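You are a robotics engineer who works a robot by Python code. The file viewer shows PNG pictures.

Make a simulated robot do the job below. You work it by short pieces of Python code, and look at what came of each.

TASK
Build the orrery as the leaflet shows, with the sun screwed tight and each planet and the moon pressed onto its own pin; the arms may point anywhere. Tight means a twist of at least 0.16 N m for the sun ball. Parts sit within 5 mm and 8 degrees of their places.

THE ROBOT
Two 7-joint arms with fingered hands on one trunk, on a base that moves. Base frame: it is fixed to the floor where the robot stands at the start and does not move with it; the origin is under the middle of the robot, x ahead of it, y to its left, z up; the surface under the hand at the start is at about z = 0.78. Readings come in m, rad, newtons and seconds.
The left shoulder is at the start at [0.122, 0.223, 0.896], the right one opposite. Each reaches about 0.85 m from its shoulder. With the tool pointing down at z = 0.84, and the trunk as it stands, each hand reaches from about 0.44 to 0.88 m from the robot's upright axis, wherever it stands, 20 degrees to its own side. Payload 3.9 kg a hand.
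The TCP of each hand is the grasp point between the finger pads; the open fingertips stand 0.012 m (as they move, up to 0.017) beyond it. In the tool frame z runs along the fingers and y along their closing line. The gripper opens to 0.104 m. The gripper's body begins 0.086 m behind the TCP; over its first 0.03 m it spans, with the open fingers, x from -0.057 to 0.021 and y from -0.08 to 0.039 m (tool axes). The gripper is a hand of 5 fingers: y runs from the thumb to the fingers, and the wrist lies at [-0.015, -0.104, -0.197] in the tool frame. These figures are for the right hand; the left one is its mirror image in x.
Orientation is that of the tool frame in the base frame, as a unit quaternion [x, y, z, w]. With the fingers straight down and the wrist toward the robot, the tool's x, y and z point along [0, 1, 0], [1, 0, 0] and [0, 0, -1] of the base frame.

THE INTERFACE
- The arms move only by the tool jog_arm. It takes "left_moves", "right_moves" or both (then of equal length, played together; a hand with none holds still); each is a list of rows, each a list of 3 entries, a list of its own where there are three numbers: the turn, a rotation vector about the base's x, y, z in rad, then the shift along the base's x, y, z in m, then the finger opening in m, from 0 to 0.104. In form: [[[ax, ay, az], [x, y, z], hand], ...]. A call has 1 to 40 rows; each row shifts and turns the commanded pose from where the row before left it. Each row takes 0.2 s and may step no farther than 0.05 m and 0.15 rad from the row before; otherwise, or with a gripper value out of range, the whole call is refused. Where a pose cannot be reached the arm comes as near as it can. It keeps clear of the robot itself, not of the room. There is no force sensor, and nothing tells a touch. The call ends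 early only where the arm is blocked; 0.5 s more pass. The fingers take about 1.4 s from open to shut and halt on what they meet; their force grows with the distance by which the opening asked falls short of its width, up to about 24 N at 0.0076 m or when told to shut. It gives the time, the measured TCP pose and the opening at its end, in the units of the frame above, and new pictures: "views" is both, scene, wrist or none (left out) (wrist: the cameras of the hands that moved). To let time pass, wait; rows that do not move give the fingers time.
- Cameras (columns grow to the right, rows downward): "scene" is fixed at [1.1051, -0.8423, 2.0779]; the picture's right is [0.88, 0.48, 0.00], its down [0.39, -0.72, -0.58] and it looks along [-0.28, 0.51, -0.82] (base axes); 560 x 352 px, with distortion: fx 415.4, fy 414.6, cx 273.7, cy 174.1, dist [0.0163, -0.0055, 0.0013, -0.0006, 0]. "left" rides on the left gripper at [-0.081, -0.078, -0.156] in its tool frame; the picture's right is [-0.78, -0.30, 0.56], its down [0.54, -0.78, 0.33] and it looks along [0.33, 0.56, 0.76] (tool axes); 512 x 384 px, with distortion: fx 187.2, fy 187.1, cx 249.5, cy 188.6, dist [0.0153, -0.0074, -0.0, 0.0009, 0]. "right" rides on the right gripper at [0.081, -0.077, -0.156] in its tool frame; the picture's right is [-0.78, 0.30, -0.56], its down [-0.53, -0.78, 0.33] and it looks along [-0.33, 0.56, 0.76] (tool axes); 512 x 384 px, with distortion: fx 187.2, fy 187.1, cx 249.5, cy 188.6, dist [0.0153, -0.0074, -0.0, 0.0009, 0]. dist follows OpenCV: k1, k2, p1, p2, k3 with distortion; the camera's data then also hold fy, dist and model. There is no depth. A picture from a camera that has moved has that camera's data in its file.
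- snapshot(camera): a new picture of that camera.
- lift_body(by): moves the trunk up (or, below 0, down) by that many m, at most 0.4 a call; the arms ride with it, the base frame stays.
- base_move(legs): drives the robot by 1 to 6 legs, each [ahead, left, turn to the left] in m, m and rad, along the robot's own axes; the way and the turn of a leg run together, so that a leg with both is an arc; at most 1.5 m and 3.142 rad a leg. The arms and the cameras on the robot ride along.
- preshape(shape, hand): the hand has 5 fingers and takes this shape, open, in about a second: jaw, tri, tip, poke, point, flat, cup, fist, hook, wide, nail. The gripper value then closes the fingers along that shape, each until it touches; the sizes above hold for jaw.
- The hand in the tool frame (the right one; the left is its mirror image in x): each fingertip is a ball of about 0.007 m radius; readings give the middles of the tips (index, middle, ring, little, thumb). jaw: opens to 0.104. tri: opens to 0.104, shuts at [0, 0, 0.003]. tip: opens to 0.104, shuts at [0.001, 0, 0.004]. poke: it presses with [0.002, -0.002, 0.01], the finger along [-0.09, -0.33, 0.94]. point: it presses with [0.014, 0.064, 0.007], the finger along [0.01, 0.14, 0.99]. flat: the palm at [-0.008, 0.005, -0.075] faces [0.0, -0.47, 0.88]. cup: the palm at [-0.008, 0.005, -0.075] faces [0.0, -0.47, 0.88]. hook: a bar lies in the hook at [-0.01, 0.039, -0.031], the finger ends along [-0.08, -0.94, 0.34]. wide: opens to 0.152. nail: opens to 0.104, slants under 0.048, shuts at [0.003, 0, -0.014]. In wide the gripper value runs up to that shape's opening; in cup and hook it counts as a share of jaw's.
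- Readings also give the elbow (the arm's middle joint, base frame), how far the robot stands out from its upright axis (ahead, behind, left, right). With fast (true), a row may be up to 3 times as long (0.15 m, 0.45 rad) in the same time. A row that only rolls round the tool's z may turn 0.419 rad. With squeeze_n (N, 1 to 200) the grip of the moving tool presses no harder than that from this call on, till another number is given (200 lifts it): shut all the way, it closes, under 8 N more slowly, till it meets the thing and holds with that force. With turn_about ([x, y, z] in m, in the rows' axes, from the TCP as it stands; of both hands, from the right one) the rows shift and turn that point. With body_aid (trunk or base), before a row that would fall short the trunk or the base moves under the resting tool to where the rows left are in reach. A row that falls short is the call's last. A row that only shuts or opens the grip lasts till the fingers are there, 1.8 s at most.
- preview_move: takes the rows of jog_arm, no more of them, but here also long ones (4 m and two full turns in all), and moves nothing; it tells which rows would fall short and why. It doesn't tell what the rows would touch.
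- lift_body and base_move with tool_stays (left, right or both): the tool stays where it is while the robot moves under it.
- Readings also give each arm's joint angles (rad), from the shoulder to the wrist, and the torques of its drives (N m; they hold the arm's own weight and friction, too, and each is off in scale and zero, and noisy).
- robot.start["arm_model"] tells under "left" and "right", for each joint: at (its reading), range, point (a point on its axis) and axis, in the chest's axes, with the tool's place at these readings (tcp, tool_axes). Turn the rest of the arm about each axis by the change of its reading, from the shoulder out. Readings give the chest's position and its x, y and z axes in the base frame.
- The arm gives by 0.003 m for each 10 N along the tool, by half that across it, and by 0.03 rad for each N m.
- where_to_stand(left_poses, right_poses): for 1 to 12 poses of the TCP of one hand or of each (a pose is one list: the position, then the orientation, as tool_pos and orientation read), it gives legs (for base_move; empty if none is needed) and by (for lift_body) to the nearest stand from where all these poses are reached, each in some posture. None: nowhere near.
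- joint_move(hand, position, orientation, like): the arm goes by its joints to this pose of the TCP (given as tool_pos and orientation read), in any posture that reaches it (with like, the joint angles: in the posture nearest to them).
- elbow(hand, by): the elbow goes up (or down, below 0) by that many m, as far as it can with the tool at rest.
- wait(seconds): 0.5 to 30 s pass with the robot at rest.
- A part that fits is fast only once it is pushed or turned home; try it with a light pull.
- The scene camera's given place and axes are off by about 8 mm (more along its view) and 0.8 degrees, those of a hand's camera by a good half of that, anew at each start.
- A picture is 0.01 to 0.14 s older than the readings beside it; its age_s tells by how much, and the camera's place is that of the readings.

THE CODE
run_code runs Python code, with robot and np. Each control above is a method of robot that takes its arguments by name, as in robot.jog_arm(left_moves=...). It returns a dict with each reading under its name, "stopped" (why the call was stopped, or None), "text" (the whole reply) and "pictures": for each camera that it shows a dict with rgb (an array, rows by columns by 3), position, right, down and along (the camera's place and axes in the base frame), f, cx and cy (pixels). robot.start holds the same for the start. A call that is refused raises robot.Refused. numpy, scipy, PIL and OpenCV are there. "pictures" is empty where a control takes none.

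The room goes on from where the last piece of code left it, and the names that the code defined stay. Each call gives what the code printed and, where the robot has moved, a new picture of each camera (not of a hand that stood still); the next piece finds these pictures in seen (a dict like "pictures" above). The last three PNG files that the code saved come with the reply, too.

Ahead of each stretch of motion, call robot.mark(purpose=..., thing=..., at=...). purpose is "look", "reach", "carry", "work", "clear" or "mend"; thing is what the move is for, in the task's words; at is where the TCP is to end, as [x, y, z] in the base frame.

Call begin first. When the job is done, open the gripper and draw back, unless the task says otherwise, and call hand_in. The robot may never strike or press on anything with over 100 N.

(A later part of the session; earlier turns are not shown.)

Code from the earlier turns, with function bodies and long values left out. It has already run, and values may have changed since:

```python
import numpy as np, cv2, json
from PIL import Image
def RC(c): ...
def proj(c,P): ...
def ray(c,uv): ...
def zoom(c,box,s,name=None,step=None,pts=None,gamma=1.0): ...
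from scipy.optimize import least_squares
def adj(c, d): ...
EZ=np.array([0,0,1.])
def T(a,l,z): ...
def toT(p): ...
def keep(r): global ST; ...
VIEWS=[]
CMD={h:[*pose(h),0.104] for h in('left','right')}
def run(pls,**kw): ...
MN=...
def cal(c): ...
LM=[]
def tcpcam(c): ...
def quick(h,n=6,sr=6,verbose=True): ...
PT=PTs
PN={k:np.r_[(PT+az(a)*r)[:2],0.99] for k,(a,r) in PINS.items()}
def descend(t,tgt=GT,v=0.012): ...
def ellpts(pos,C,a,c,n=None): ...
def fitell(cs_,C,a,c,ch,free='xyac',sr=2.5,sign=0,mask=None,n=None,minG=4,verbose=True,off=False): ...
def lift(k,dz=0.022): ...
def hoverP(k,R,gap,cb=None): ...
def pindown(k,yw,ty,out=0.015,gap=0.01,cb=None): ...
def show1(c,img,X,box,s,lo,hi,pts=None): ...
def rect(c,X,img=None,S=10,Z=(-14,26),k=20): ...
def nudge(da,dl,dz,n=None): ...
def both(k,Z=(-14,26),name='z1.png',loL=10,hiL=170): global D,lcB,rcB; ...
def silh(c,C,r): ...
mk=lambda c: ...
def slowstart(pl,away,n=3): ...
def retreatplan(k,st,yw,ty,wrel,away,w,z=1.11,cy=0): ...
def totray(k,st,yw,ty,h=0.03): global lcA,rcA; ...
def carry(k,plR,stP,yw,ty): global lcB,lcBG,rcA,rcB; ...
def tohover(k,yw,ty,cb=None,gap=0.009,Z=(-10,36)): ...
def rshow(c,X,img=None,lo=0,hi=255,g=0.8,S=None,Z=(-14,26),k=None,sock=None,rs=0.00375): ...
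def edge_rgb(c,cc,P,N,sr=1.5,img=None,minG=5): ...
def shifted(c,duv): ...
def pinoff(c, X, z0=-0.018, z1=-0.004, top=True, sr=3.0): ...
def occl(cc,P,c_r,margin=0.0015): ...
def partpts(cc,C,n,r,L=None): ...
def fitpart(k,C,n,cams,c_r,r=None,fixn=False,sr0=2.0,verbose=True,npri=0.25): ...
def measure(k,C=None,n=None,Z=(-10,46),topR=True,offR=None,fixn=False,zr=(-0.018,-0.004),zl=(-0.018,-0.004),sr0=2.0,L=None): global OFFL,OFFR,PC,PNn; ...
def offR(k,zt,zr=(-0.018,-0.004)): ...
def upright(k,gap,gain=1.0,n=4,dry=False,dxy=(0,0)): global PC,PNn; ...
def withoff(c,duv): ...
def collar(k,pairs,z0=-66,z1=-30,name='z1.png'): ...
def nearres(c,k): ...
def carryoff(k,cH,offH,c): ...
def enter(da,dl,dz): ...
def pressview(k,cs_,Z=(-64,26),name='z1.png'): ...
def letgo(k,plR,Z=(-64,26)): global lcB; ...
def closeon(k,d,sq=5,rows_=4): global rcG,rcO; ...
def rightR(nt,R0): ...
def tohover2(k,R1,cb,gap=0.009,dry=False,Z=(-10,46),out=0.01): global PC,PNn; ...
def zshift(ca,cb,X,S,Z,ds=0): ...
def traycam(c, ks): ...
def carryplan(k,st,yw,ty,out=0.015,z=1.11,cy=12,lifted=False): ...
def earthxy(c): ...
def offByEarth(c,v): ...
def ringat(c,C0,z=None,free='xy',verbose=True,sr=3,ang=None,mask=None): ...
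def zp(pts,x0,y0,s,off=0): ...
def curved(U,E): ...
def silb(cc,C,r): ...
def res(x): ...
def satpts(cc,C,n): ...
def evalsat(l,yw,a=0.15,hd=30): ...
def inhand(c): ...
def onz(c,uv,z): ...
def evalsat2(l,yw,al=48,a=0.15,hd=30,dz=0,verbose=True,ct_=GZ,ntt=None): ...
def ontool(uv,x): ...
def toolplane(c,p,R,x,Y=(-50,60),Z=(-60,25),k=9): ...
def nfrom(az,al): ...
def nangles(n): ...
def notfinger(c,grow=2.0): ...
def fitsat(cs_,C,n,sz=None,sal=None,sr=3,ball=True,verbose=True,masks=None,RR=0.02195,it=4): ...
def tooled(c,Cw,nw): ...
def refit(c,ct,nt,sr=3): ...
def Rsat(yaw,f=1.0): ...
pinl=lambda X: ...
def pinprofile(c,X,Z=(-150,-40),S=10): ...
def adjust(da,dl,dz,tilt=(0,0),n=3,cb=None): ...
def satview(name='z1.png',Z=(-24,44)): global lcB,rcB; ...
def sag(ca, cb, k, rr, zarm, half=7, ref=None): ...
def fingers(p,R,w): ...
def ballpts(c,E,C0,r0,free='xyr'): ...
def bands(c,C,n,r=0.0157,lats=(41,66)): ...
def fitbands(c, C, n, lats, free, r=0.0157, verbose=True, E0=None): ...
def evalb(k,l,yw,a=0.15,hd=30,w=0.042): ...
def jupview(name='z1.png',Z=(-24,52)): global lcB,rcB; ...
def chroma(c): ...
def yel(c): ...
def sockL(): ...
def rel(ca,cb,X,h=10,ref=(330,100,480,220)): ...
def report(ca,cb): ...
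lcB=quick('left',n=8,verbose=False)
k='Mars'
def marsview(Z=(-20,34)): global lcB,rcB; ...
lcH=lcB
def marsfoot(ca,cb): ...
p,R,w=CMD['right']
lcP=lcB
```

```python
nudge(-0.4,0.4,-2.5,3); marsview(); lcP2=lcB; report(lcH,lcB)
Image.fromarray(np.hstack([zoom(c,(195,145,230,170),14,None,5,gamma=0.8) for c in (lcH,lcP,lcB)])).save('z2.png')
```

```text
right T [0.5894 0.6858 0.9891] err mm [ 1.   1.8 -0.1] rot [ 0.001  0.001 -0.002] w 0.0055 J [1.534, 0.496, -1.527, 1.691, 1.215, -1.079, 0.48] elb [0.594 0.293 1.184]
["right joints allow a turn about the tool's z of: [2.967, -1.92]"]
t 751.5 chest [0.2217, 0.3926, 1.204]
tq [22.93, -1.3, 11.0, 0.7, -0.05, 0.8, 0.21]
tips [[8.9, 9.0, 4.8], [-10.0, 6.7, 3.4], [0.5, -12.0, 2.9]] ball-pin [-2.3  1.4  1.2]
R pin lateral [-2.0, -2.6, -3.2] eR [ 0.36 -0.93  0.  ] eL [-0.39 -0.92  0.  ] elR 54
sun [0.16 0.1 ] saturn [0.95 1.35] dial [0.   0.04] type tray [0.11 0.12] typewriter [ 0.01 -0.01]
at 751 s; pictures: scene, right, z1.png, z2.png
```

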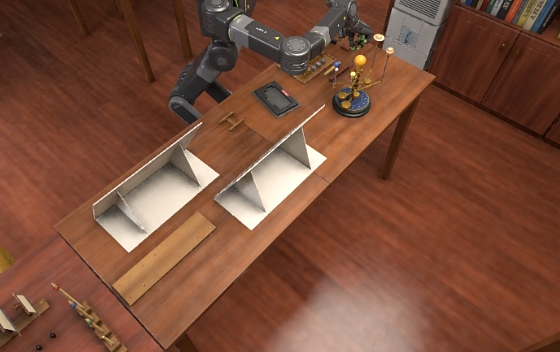

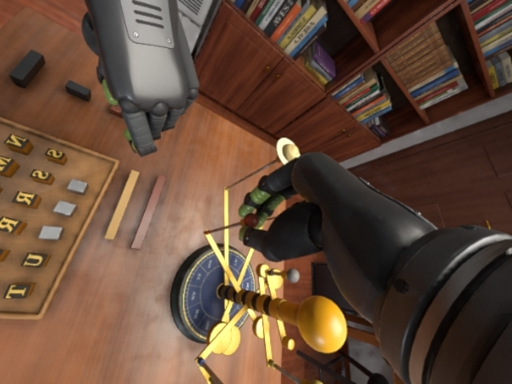

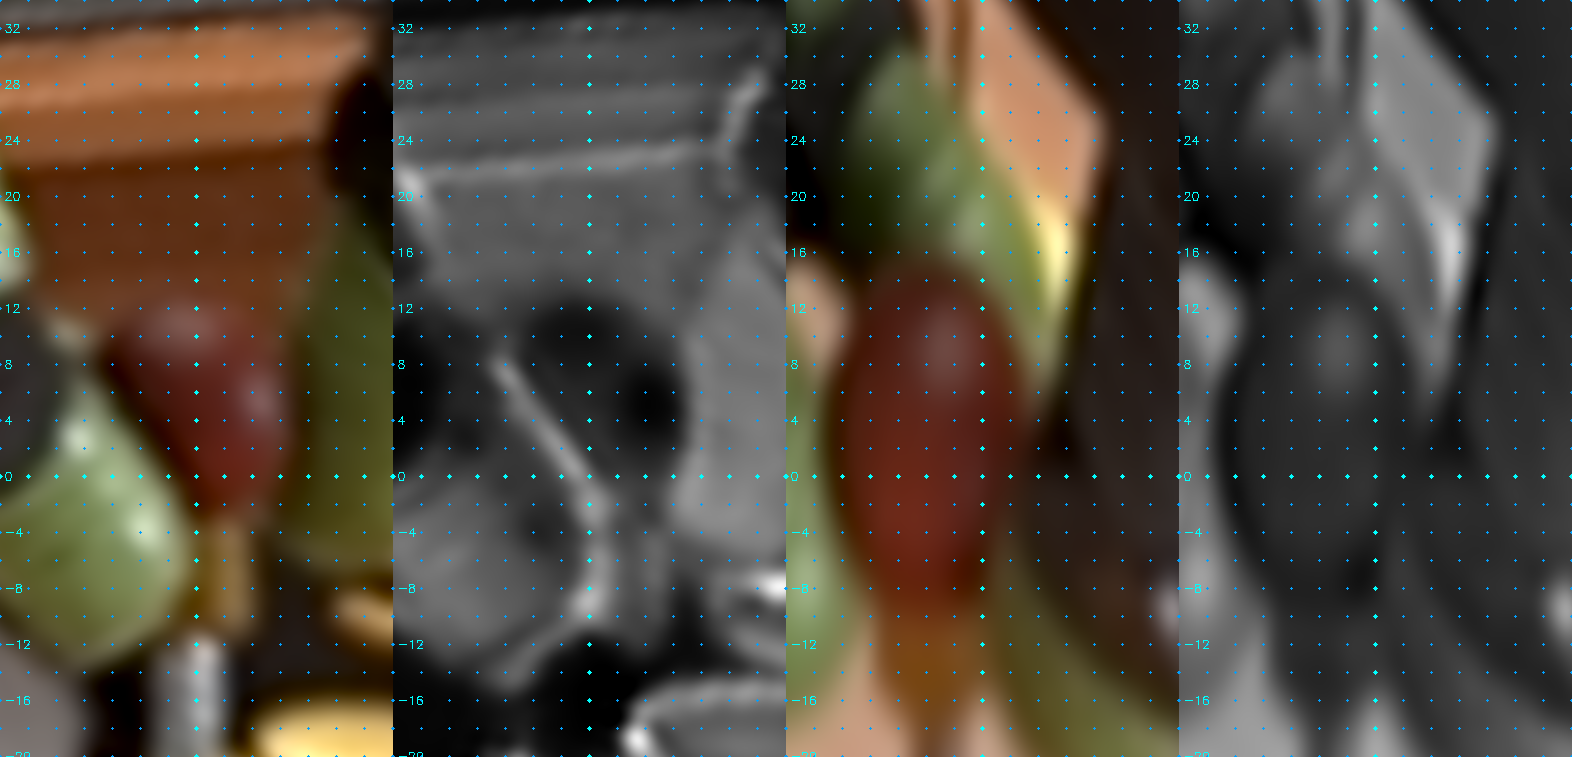

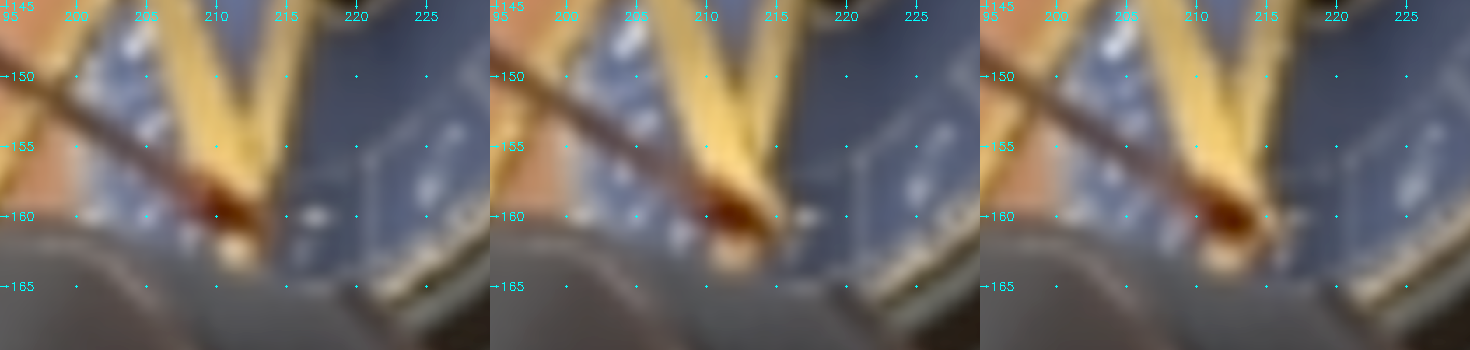

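```python
nudge(0.8,-0.8,5.5,4); marsview(); report(lcH,lcB)
Image.fromarray(np.hstack([zoom(c,(195,145,230,170),14,None,5,gamma=0.8) for c in (lcH,lcP2,lcB)])).save('z2.png')
def redfoot(c):
    f=c['rgbf'][155:166,205:218]; w_=np.clip(60-f[...,1],0,None)*(f[...,0]>f[...,2]+25); yy,xx=np.mgrid[155:166,205:218]; return np.round([(w_*xx).sum()/w_.sum(),(w_*yy).sum()/w_.sum()],2)
A=np.r_[PN['Mars'][:2],0.876]; print([redfoot(c) for c in (lcH,lcP,lcP2,lcB)],'px per mm down',np.round(proj(cal(lcH),A-EZ*0.001)-proj(cal(lcH),A),2))
```

```text
right T [0.5911 0.6845 0.9931] err mm [ 2.   1.3 -1.6] rot [ 0.001  0.001 -0.004] w 0.0024 J [1.541, 0.503, -1.522, 1.695, 1.222, -1.084, 0.475] elb [0.598 0.289 1.19 ]
["right joints allow a turn about the tool's z of: [2.967, -1.92]"]
t 752.4 chest [0.2227, 0.392, 1.205]
tq [24.56, -2.43, 13.12, 1.67, 0.13, 1.13, 0.17]
tips [[8.9, 9.0, 4.8], [-8.4, 6.8, 4.2], [-0.9, -12.4, 3.3]] ball-pin [-0.7 -0.2  5.3]
R pin lateral [-1.2, -1.2, -1.2] eR [ 0.38 -0.93  0.  ] eL [-0.39 -0.92  0.  ] elR 55
sun [0.02 0.01] saturn [0.71 1.21] dial [0.01 0.03] type tray [0.34 0.22] typewriter [-0.01  0.01]
[array([210.43, 159.64]), array([211.78, 159.95]), array([212.07, 160.09]), array([210.81, 159.49])] px per mm down [0.41 0.26]
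at 752 s; pictures: scene, right, z1.png, z2.png
```

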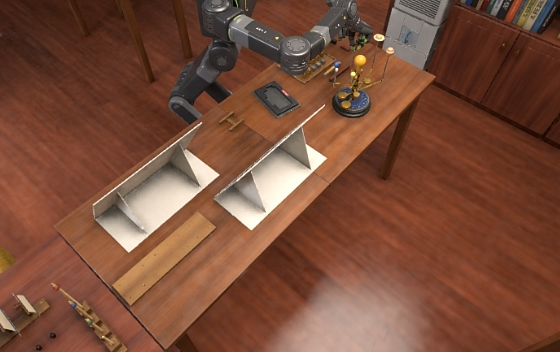

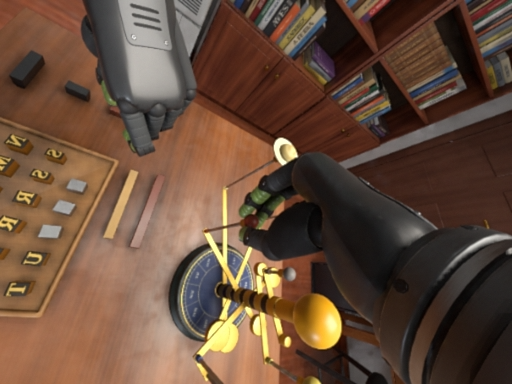

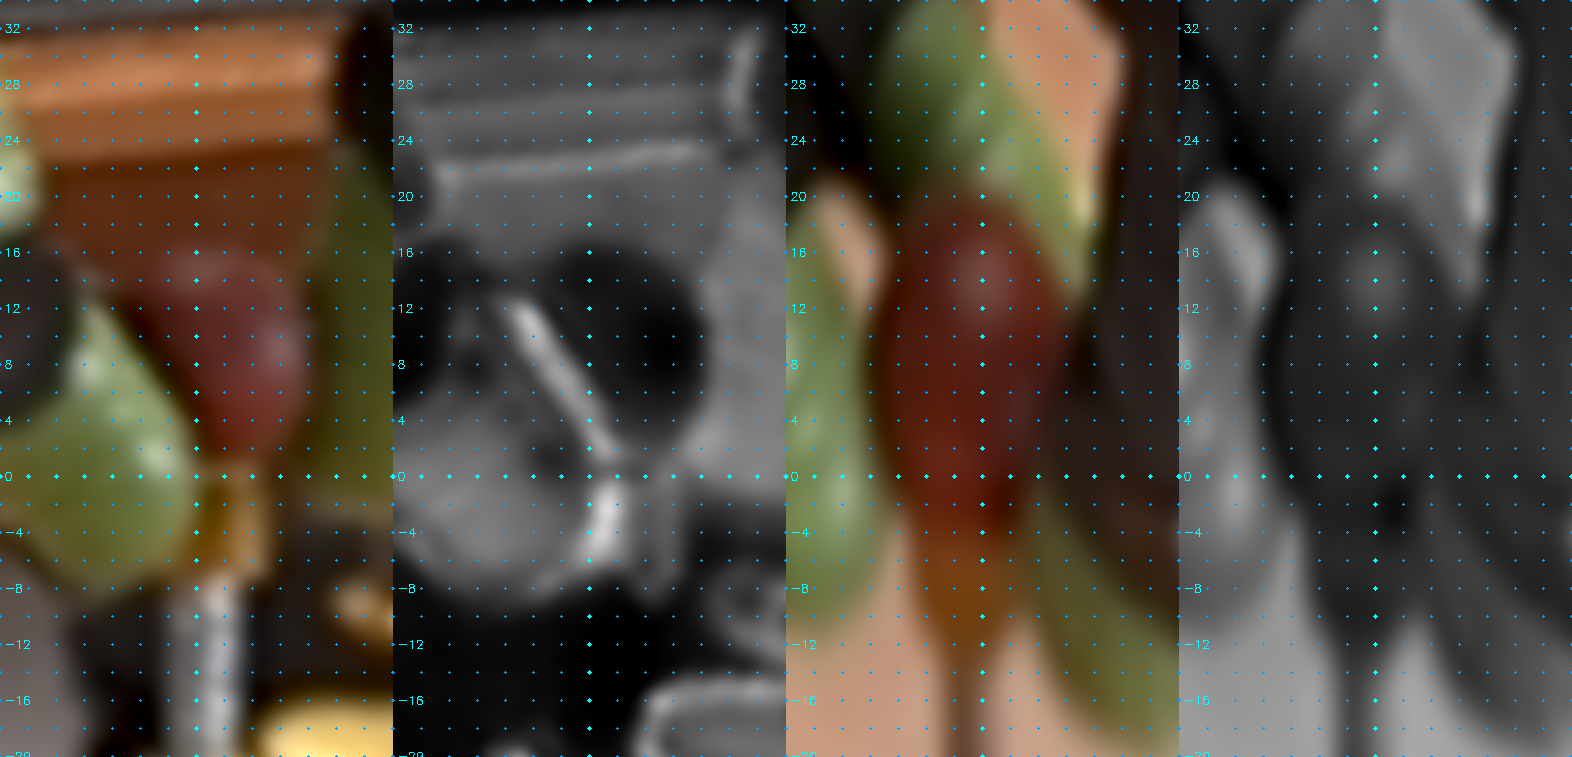

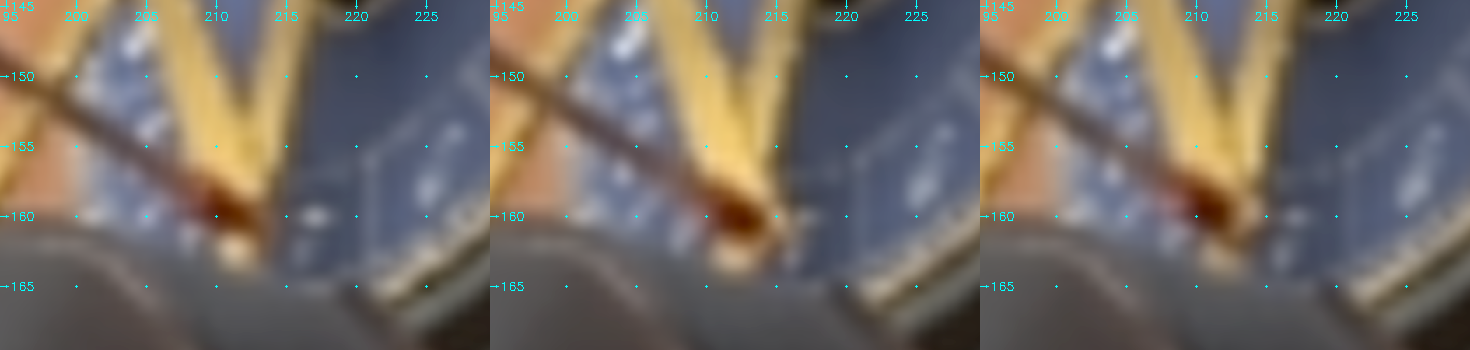

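```python
lcN=lcB; nudge(0.4,-0.4,2.5,2); marsview(); print([redfoot(c) for c in (lcH,lcP2,lcN,lcB)]); report(lcH,lcB)
Image.fromarray(np.hstack([zoom(c,(195,145,230,170),14,None,5,gamma=0.8) for c in (lcH,lcN,lcB)])).save('z2.png')
```

```text
right T [0.5917 0.685  0.9983] err mm [2.2 2.2 1.1] rot [ 0.002  0.003 -0.006] w 0.002 J [1.548, 0.503, -1.517, 1.695, 1.232, -1.093, 0.471] elb [0.598 0.29  1.191]
["right joints allow a turn about the tool's z of: [2.967, -1.92]"]
t 754.1 chest [0.2204, 0.3919, 1.2034]
tq [21.16, 0.3, 9.97, 0.4, -0.13, 0.47, 0.04]
tips [[8.1, 7.1, 4.6], [-9.6, 5.7, 4.1], [0.5, -9.1, 2.0]] ball-pin [-1.2  0.  10.2]
R pin lateral [-1.4, -1.6, -2.1] eR [ 0.37 -0.93  0.  ] eL [-0.39 -0.92  0.  ] elR 55
[array([210.43, 159.64]), array([212.07, 160.09]), array([210.81, 159.49]), array([211.03, 159.76])]
sun [ 0.02 -0.38] saturn [0.51 0.86] dial [0.   0.04] type tray [-0.04  0.05] typewriter [ 0. -0.]
at 754 s; pictures: scene, right, z1.png, z2.png
```

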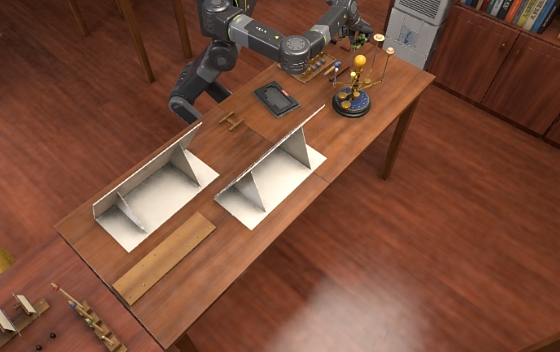

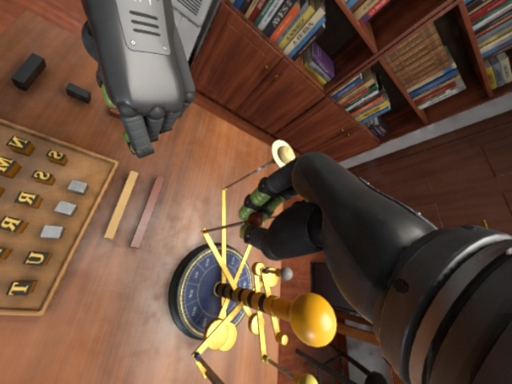

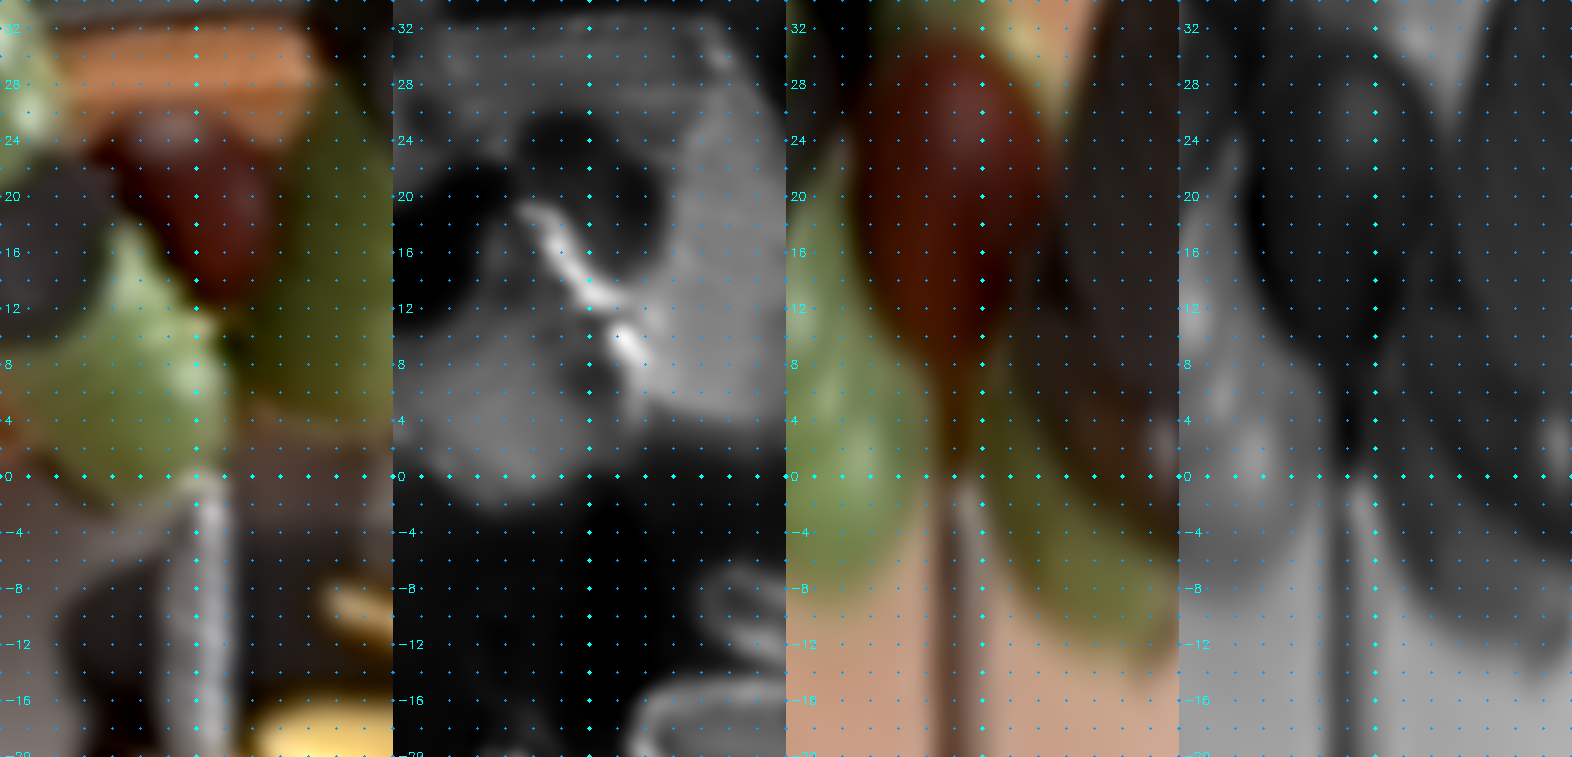

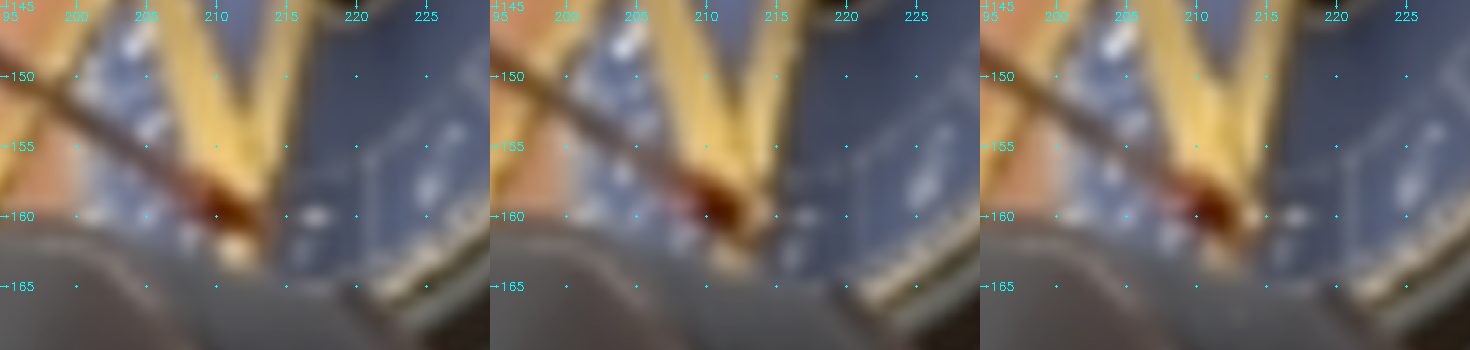

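```python
X=PN['Mars']; rcB=quick('right',n=12,verbose=False); lcB=quick('left',n=12,verbose=False); print(ST['clock'],rcB['w'],np.round(1000*rcB['tips'][[0,1,4]],1).tolist())
uv=np.round(proj(cal(lcB),X+[0,0,0.01]))
Image.fromarray(np.hstack([zoom(rcB,(228,202,272,246),17,None,10,gamma=0.5),rshow(lcB,X,None,0,170,0.65,S=17,Z=(-12,32),k=17)[:748]])).save('z1.png')
Image.fromarray(np.hstack([rshow(rcB,X,None,0,200,0.55,S=14,Z=(-24,40),k=12),rshow(rcB,X,yel(rcB),0,0.7,1,S=14,Z=(-24,40),k=12),rshow(rcB,X,rcB['rgbf'][...,0]/(rcB['rgbf'][...,1]+5),0.7,2.5,1,S=14,Z=(-24,40),k=12)])).save('z2.png')
```

```text
754.1 0.002 [[8.1, 7.1, 4.6], [-9.6, 5.7, 4.1], [0.5, -9.1, 2.0]]
at 754 s; pictures: z1.png, z2.png
```

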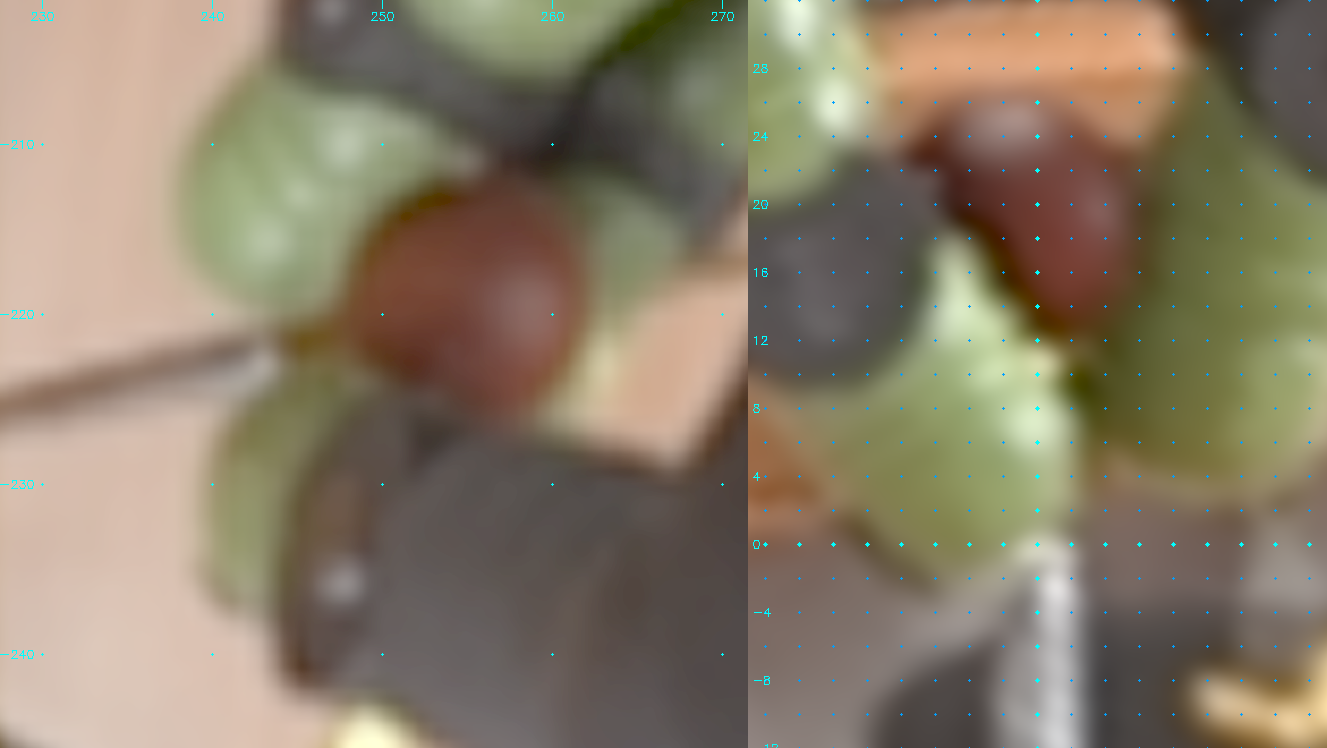

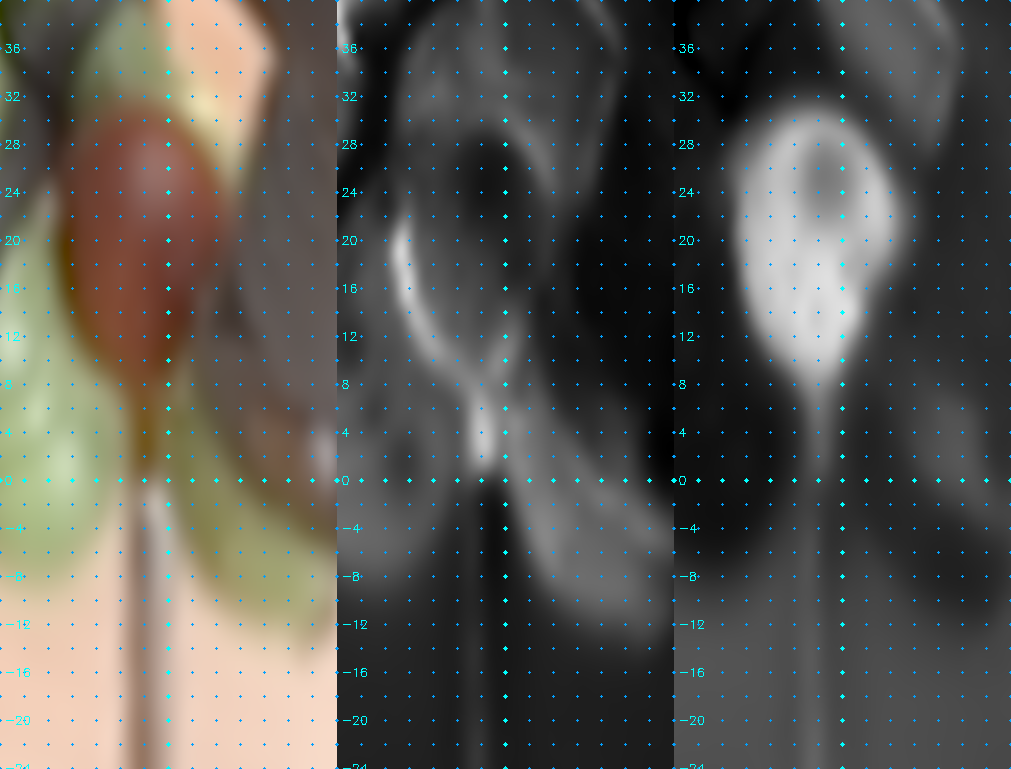

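```python
p,R=tcpcam(rcB); cc=cal(rcB)
E=zp([(349,315),(365,250),(420,197),(510,170),(565,222),(585,305),(565,385),(355,360)],228,202,17)
Cb=p+R@np.array([0,0,-0.006])
for zt in (-0.005,-0.0065,-0.008):
    C_=p+R@np.array([0,0,zt]); Xb,tb=ballpts(rcB,E,C_,0.0076,free='xyr')
# pin seen in both cameras, as offsets
def dirs(c):
    o,s,z,e,d=rect(c,X,S=1,Z=(0,1)); v=cal(c)['position']-X; return e,d,v[2]/np.hypot(*v[:2])
for c in (lcB,rcB): e,d,tn=dirs(c); print(np.round(toT(e),2),np.round(toT(d),2),round(tn,2))
# pin top in the right picture
uvp=zp([(262,365)],228,202,17)[0]; D=ray(cc,uvp)@R; o=(cc['position']-p)@R
for zt in (0.009,0.011,0.013): print('pin top in tool',np.round(1000*(o+D*(zt-o[2])/D[2]),1))
print('down in tool',np.round(-EZ@R,3))
# all the views of this placing side by side
cs=[c for c in VIEWS if c['cam']=='right'][-9:]
Image.fromarray(np.vstack([np.hstack([zoom(c,(226,204,268,242),9,None,10,gamma=0.55) for c in cs[i:i+4]]) for i in (1,5)])).save('z1.png')
cs=[c for c in VIEWS if c['cam']=='left'][-9:]
Image.fromarray(np.hstack([rshow(c,X,None,0,170,0.65,S=11,Z=(-24,32),k=12) for c in (cs[2],cs[3],cs[6],cs[8])])).save('z2.png')
```

```text
ball [0.5916 0.688  1.002 ] r 0.0073 res [-0.  -0.3 -0.5  0.8  0.  -0.5  0.1  0.4] tool [-2.3  3.6 -5.1]
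ball [0.5905 0.6876 1.0035] r 0.0073 res [-0.  -0.3 -0.5  0.8  0.  -0.5  0.1  0.4] tool [-1.4  2.7 -6.6]
ball [0.5894 0.6871 1.005 ] r 0.0072 res [-0.  -0.3 -0.5  0.8  0.  -0.5  0.1  0.4] tool [-0.6  1.9 -8.1]
[-0.39 -0.92  0.  ] [-0.92  0.39  0.  ] 0.31
[ 0.37 -0.93  0.  ] [-0.93 -0.37  0.  ] 1.45
pin top in tool [ 2.7 -0.2  9. ]
pin top in tool [ 1.7  0.8 11. ]
pin top in tool [ 0.8  1.7 13. ]
down in tool [0.058 0.061 0.997]
at 754 s; pictures: z1.png, z2.png
```

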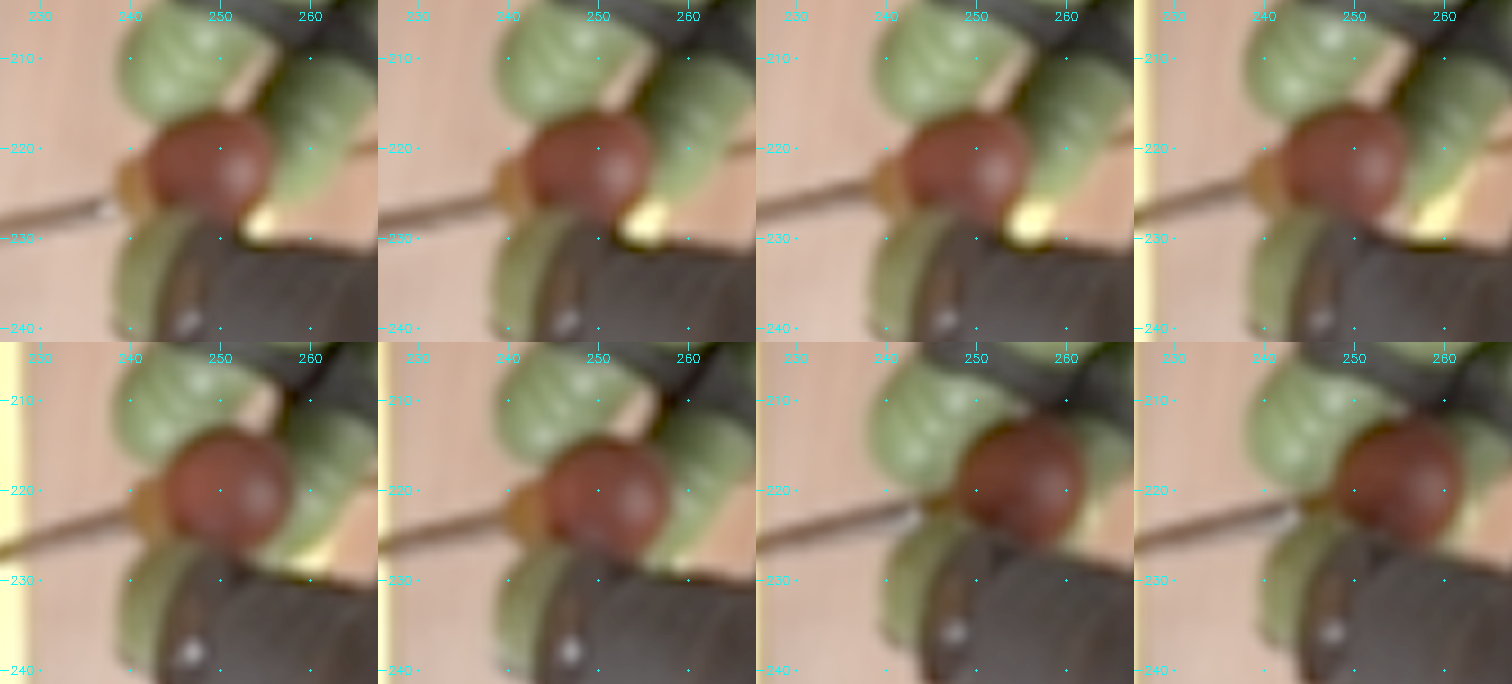

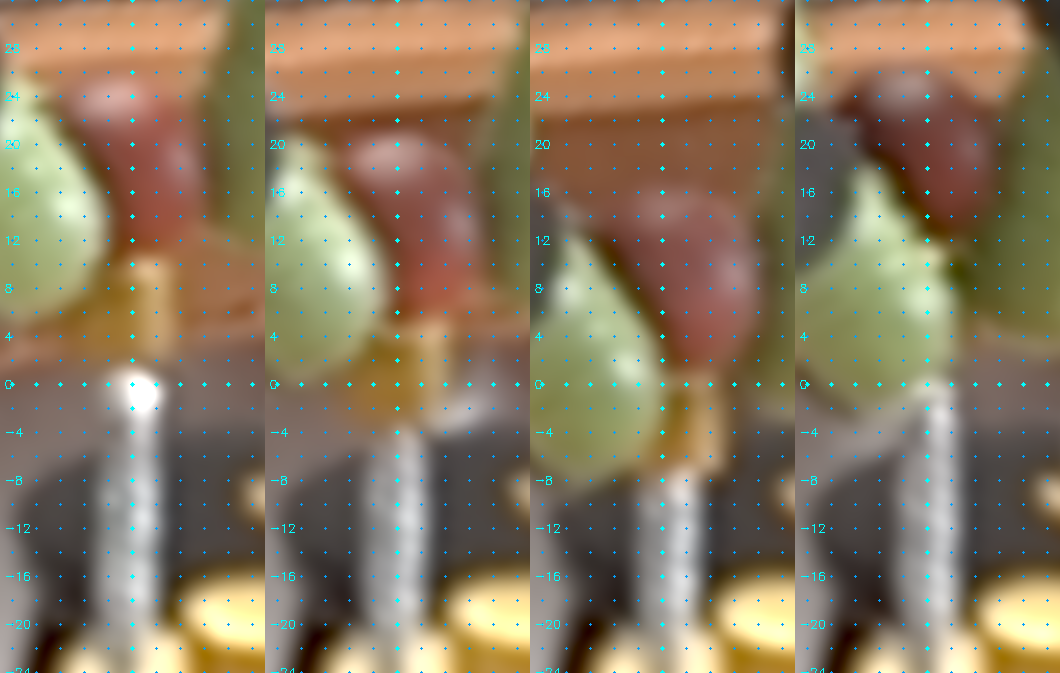

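```python
RCs=[c for c in VIEWS if c['cam']=='right'][-9:]; rH1,rH2,rE,rN=RCs[1],RCs[2],RCs[3],RCs[8]
print([('dv' in c, sum(c['id'] in L['obs'] for L in LM)) for c in RCs])
def register(ca,cb):
    ga=(ca['rgbf'].mean(2)).astype(np.uint8); gb=(cb['rgbf'].mean(2)).astype(np.uint8); A=cal(ca); B=cal(cb)
    m=np.zeros(ga.shape,np.uint8); m[245:340,165:200]=255; m[150:312,0:112]=255; m[170:250,100:165]=255; m[55:110,15:95]=255
    P=cv2.goodFeaturesToTrack(ga,200,0.02,5,mask=m).reshape(-1,2)
    zs=np.where((P[:,0]>160)&(P[:,1]>240),0.809,np.where((P[:,0]<112)&(P[:,1]>150),0.80,0.787))
    W=np.array([onz(ca,u,z) for u,z in zip(P,zs)]); g=proj(B,W).astype(np.float32)
    Q,ok,_=cv2.calcOpticalFlowPyrLK(ga,gb,P.astype(np.float32),g.copy(),winSize=(11,11),maxLevel=0,flags=cv2.OPTFLOW_USE_INITIAL_FLOW); ok=ok.ravel()>0
    f=lambda d:np.r_[((proj(adj(B,d),W[ok])-Q[ok])/0.15).ravel(),d[3:]/0.001]
    o=least_squares(f,np.zeros(6),loss='cauchy',f_scale=2,x_scale=0.001); print('reg',ok.sum(),'med %.2f'%(np.median(np.abs(o.fun[:-3]))*0.15),np.round(o.x*1000,1)); return adj(B,o.x)
cH=cal(rH1); cN=register(rH1,rN); cE=register(rH1,rE); c2=register(rH1,rH2)
# pin top from hover 1: bright spot, at the known height
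top=onz(rH1,(237.5,226.5),0.9845); print('top',toT(top))
for nm,c,cc_ in (('h2',rH2,c2),('entry',rE,cE),('now',rN,cN)):
    Rt=RC(cc_).T@MN['right'][1]; print(nm,'pin top px',np.round(proj(cc_,top),1),'cam move',np.round(1000*toT(cc_['position']-cH['position']),1))
Image.fromarray(np.hstack([zoom(c,(192,205,268,245),10,None,10,gamma=0.6,pts=proj(cc_,np.array([top,top-[0,0,0.03],top-[0,0,0.06],top-[0,0,0.11]]))) for c,cc_ in ((rH1,cH),(rN,cN))])).save('z1.png')
```

```text
[(True, 86), (True, 72), (True, 73), (True, 77), (True, 72), (True, 69), (True, 68), (True, 70), (True, 70)]
reg 97 med 0.10 [ 0.4  0.9 -0.2  2.2 -0.4  1.5]
reg 98 med 0.09 [ 0.2  1.3 -0.3  3.1  0.   2.1]
reg 100 med 0.08 [ 0.1  0.  -0.1  0.4 -0.2 -0. ]
top [0.5906 0.6863 0.9845]
h2 pin top px [240.2 226. ] cam move [-0.5 -0.1 -5.3]
entry pin top px [242.3 223.3] cam move [  0.9  -2.4 -11. ]
now pin top px [244.3 222.4] cam move [  0.3  -2.3 -14.1]
at 754 s; pictures: z1.png
```

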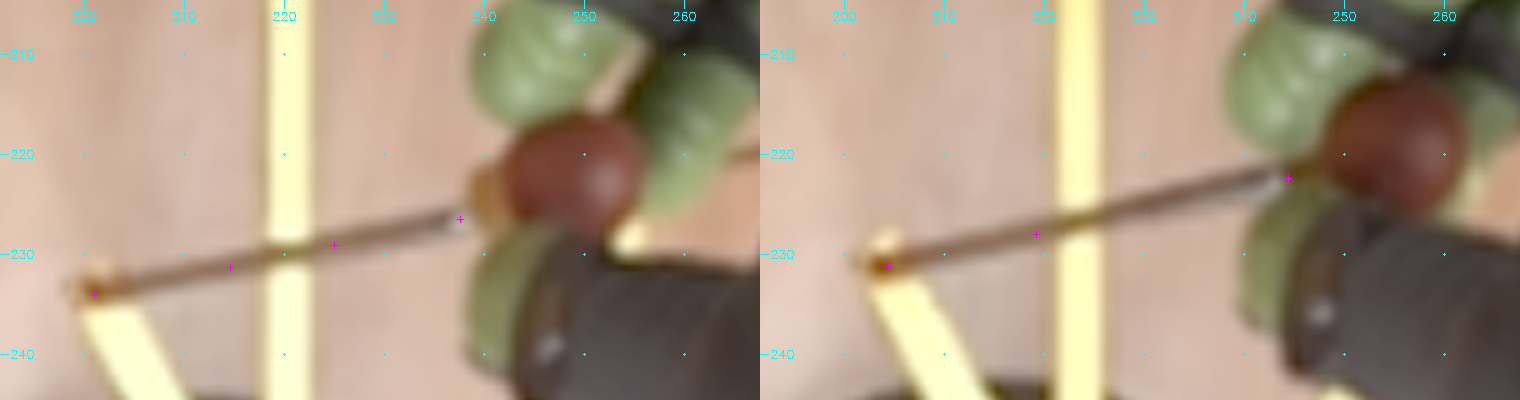

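```python
robot.mark(purpose='mend',thing='Mars',at=[float(x) for x in CMD['right'][0]+T(-0.002,0.0004,-0.011)])
rN0,lN0=rcB,lcB
nudge(-2.0,0.4,-1.0,2)
def mendview(ref=None):
    global rcB,lcB
    rcB=quick('right',n=10,verbose=False); lcB=quick('left',n=10,verbose=False); X=PN['Mars']; c_=register(rH1,rcB)
    print('tips',np.round(1000*rcB['tips'][[0,1,4]],1).tolist(),'moved since slip',np.round(1000*toT(c_['position']-cN['position']),1),'pin top px',np.round(proj(c_,top),1),'foot',redfoot(lcB))
    Image.fromarray(np.hstack([zoom(rN0,(228,202,272,246),11,None,10,gamma=0.55),zoom(rcB,(228,202,272,246),11,None,10,gamma=0.55),rshow(lcB,X,None,0,170,0.65,S=16,Z=(-14,30),k=11)[:484]])).save('z1.png')
mendview()
```

```text
right T [0.5898 0.6852 0.9964] err mm [2.3 2.  0.2] rot [ 0.002  0.003 -0.006] w 0.0019 J [1.546, 0.499, -1.518, 1.696, 1.227, -1.093, 0.476] elb [0.597 0.29  1.191]
["right joints allow a turn about the tool's z of: [2.967, -1.92]"]
t 754.7 chest [0.2204, 0.392, 1.2033]
tq [21.35, -0.26, 10.15, 0.8, -0.13, 0.5, 0.07]
reg 98 med 0.09 [ 0.5  1.3 -0.2  2.9 -0.7  2.5]
tips [[9.4, 7.1, 3.0], [-9.0, 5.4, 4.3], [0.3, -7.7, 1.9]] moved since slip [-1.2  0.3 -1.2] pin top px [245.9 222.8] foot [211.04 159.64]
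at 755 s; pictures: scene, z1.png
```

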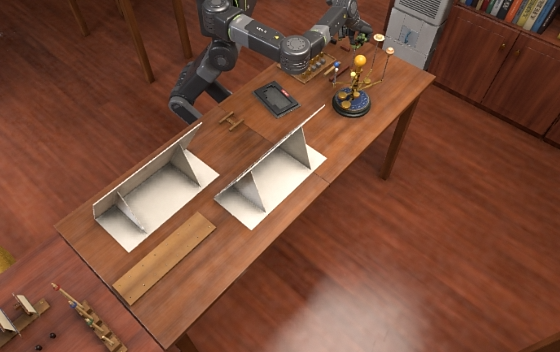

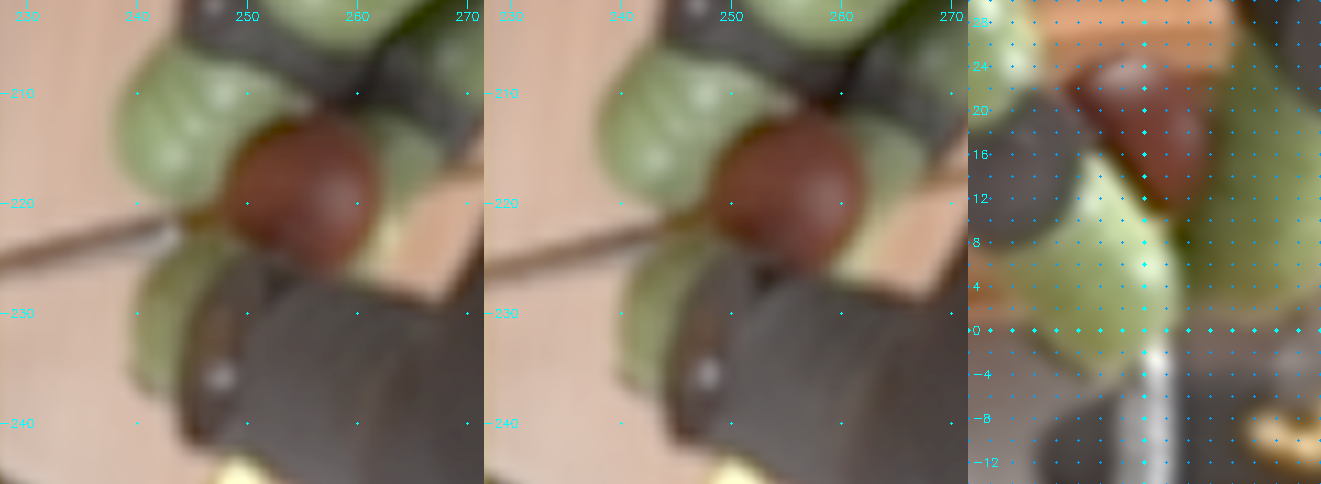

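```python
enter(-0.15,0.1,3.5); mendview()
```

```text
right T [0.5886 0.6852 0.9944] err mm [1.2 1.9 1.7] rot [ 0.002  0.003 -0.006] w 0.0018 J [1.539, 0.499, -1.52, 1.7, 1.22, -1.089, 0.482] elb [0.596 0.29  1.19 ]
["right joints allow a turn about the tool's z of: [2.967, -2.094]"]
t 755.7 chest [0.2204, 0.392, 1.2033]
tq [21.03, 0.85, 9.73, 1.07, -0.16, 0.54, 0.05]
reg 99 med 0.11 [ 0.1  0.7 -0.2  1.7  0.1  1.2]
tips [[9.4, 7.1, 3.0], [-9.0, 5.4, 4.3], [-0.3, -8.1, 2.7]] moved since slip [-2.5  0.9 -3.9] pin top px [248.3 223.2] foot [211.   159.61]
at 756 s; pictures: scene, right, z1.png
```

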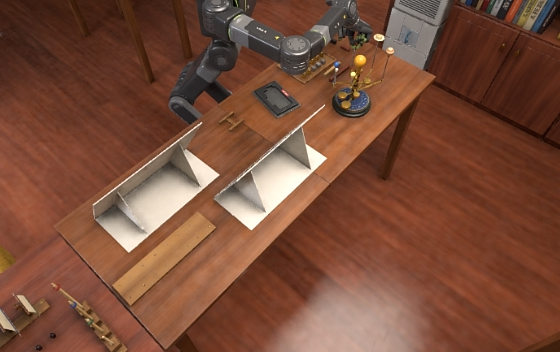

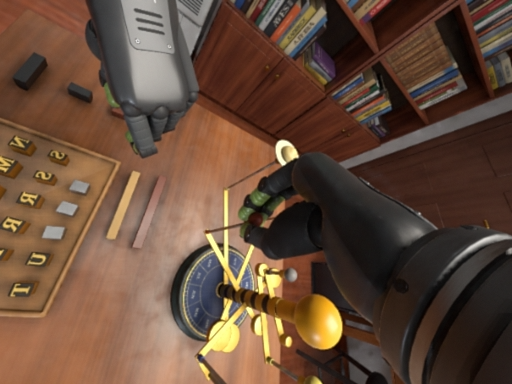

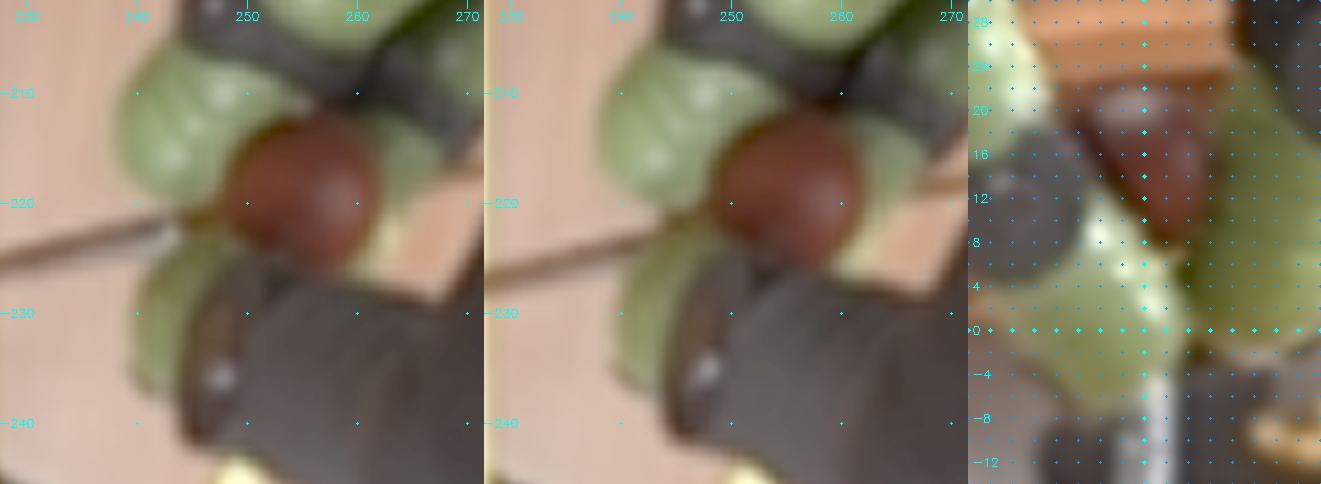

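```python
nudge(0.4,-0.2,-3.0,3); mendview()
```

```text
right T [0.5895 0.6847 0.9912] err mm [1.7 1.6 1.5] rot [ 0.002  0.003 -0.006] w 0.0018 J [1.534, 0.501, -1.522, 1.698, 1.215, -1.084, 0.48] elb [0.596 0.293 1.188]
["right joints allow a turn about the tool's z of: [2.967, -2.094]"]
t 756.7 chest [0.2204, 0.392, 1.2033]
tq [21.91, -0.42, 10.37, 0.19, -0.07, 0.43, 0.04]
reg 97 med 0.09 [ 0.1  0.2  0.1  0.4 -0.2  0.5]
tips [[9.4, 7.1, 3.0], [-9.0, 5.4, 4.3], [-0.3, -8.1, 2.7]] moved since slip [-1.9  0.3 -7.6] pin top px [249.9 222.1] foot [211.13 159.14]
at 757 s; pictures: scene, right, z1.png
```

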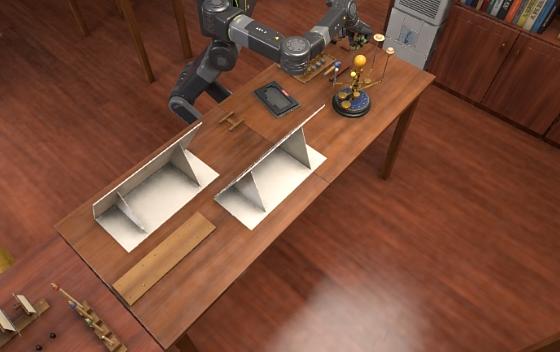

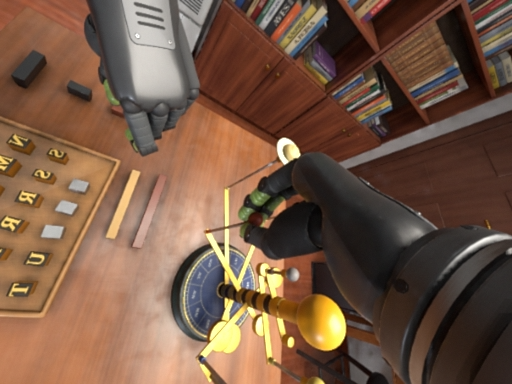

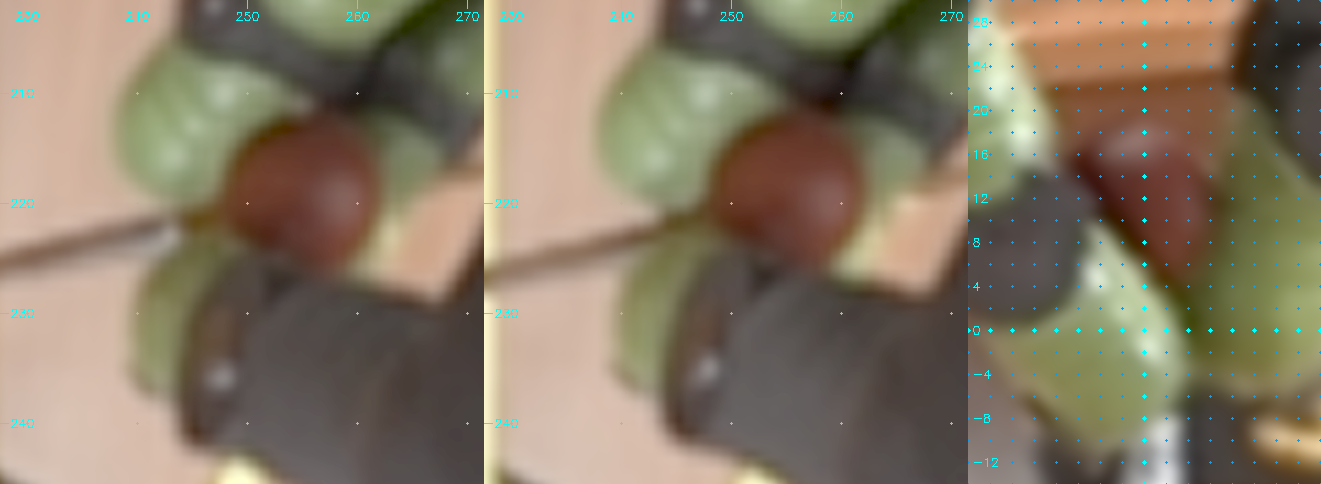

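```python
p,R,w=CMD['right']
r=run({'right':[(p+T(-0.6*s,0.9*s,-z)*0.001,R,w) for z,s in ((1.8,0.2),(3.4,0.4),(4.8,0.7),(6,1))]}); print('tq',ST['right_joint torques']); mendview()
```

```text
right T [0.5894 0.6869 0.9866] err mm [2.2 2.9 2.9] rot [ 0.002  0.003 -0.006] w 0.0008 J [1.524, 0.496, -1.525, 1.695, 1.204, -1.077, 0.483] elb [0.597 0.292 1.185]
["right joints allow a turn about the tool's z of: [2.967, -2.094]"]
t 758.0 chest [0.2204, 0.3919, 1.2034]
tq [20.98, -0.96, 9.88, 0.5, -0.08, 0.65, 0.05]
reg 97 med 0.14 [ 0.2  0.9 -0.2  2.2 -0.   1.8]
tips [[8.1, 6.9, 4.0], [-8.7, 2.4, 3.1], [1.6, -5.8, 2.5]] moved since slip [ -2.3   1.4 -13.2] pin top px [253.1 222.8] foot [211.42 162.23]
at 761 s; pictures: scene, right, z1.png
```

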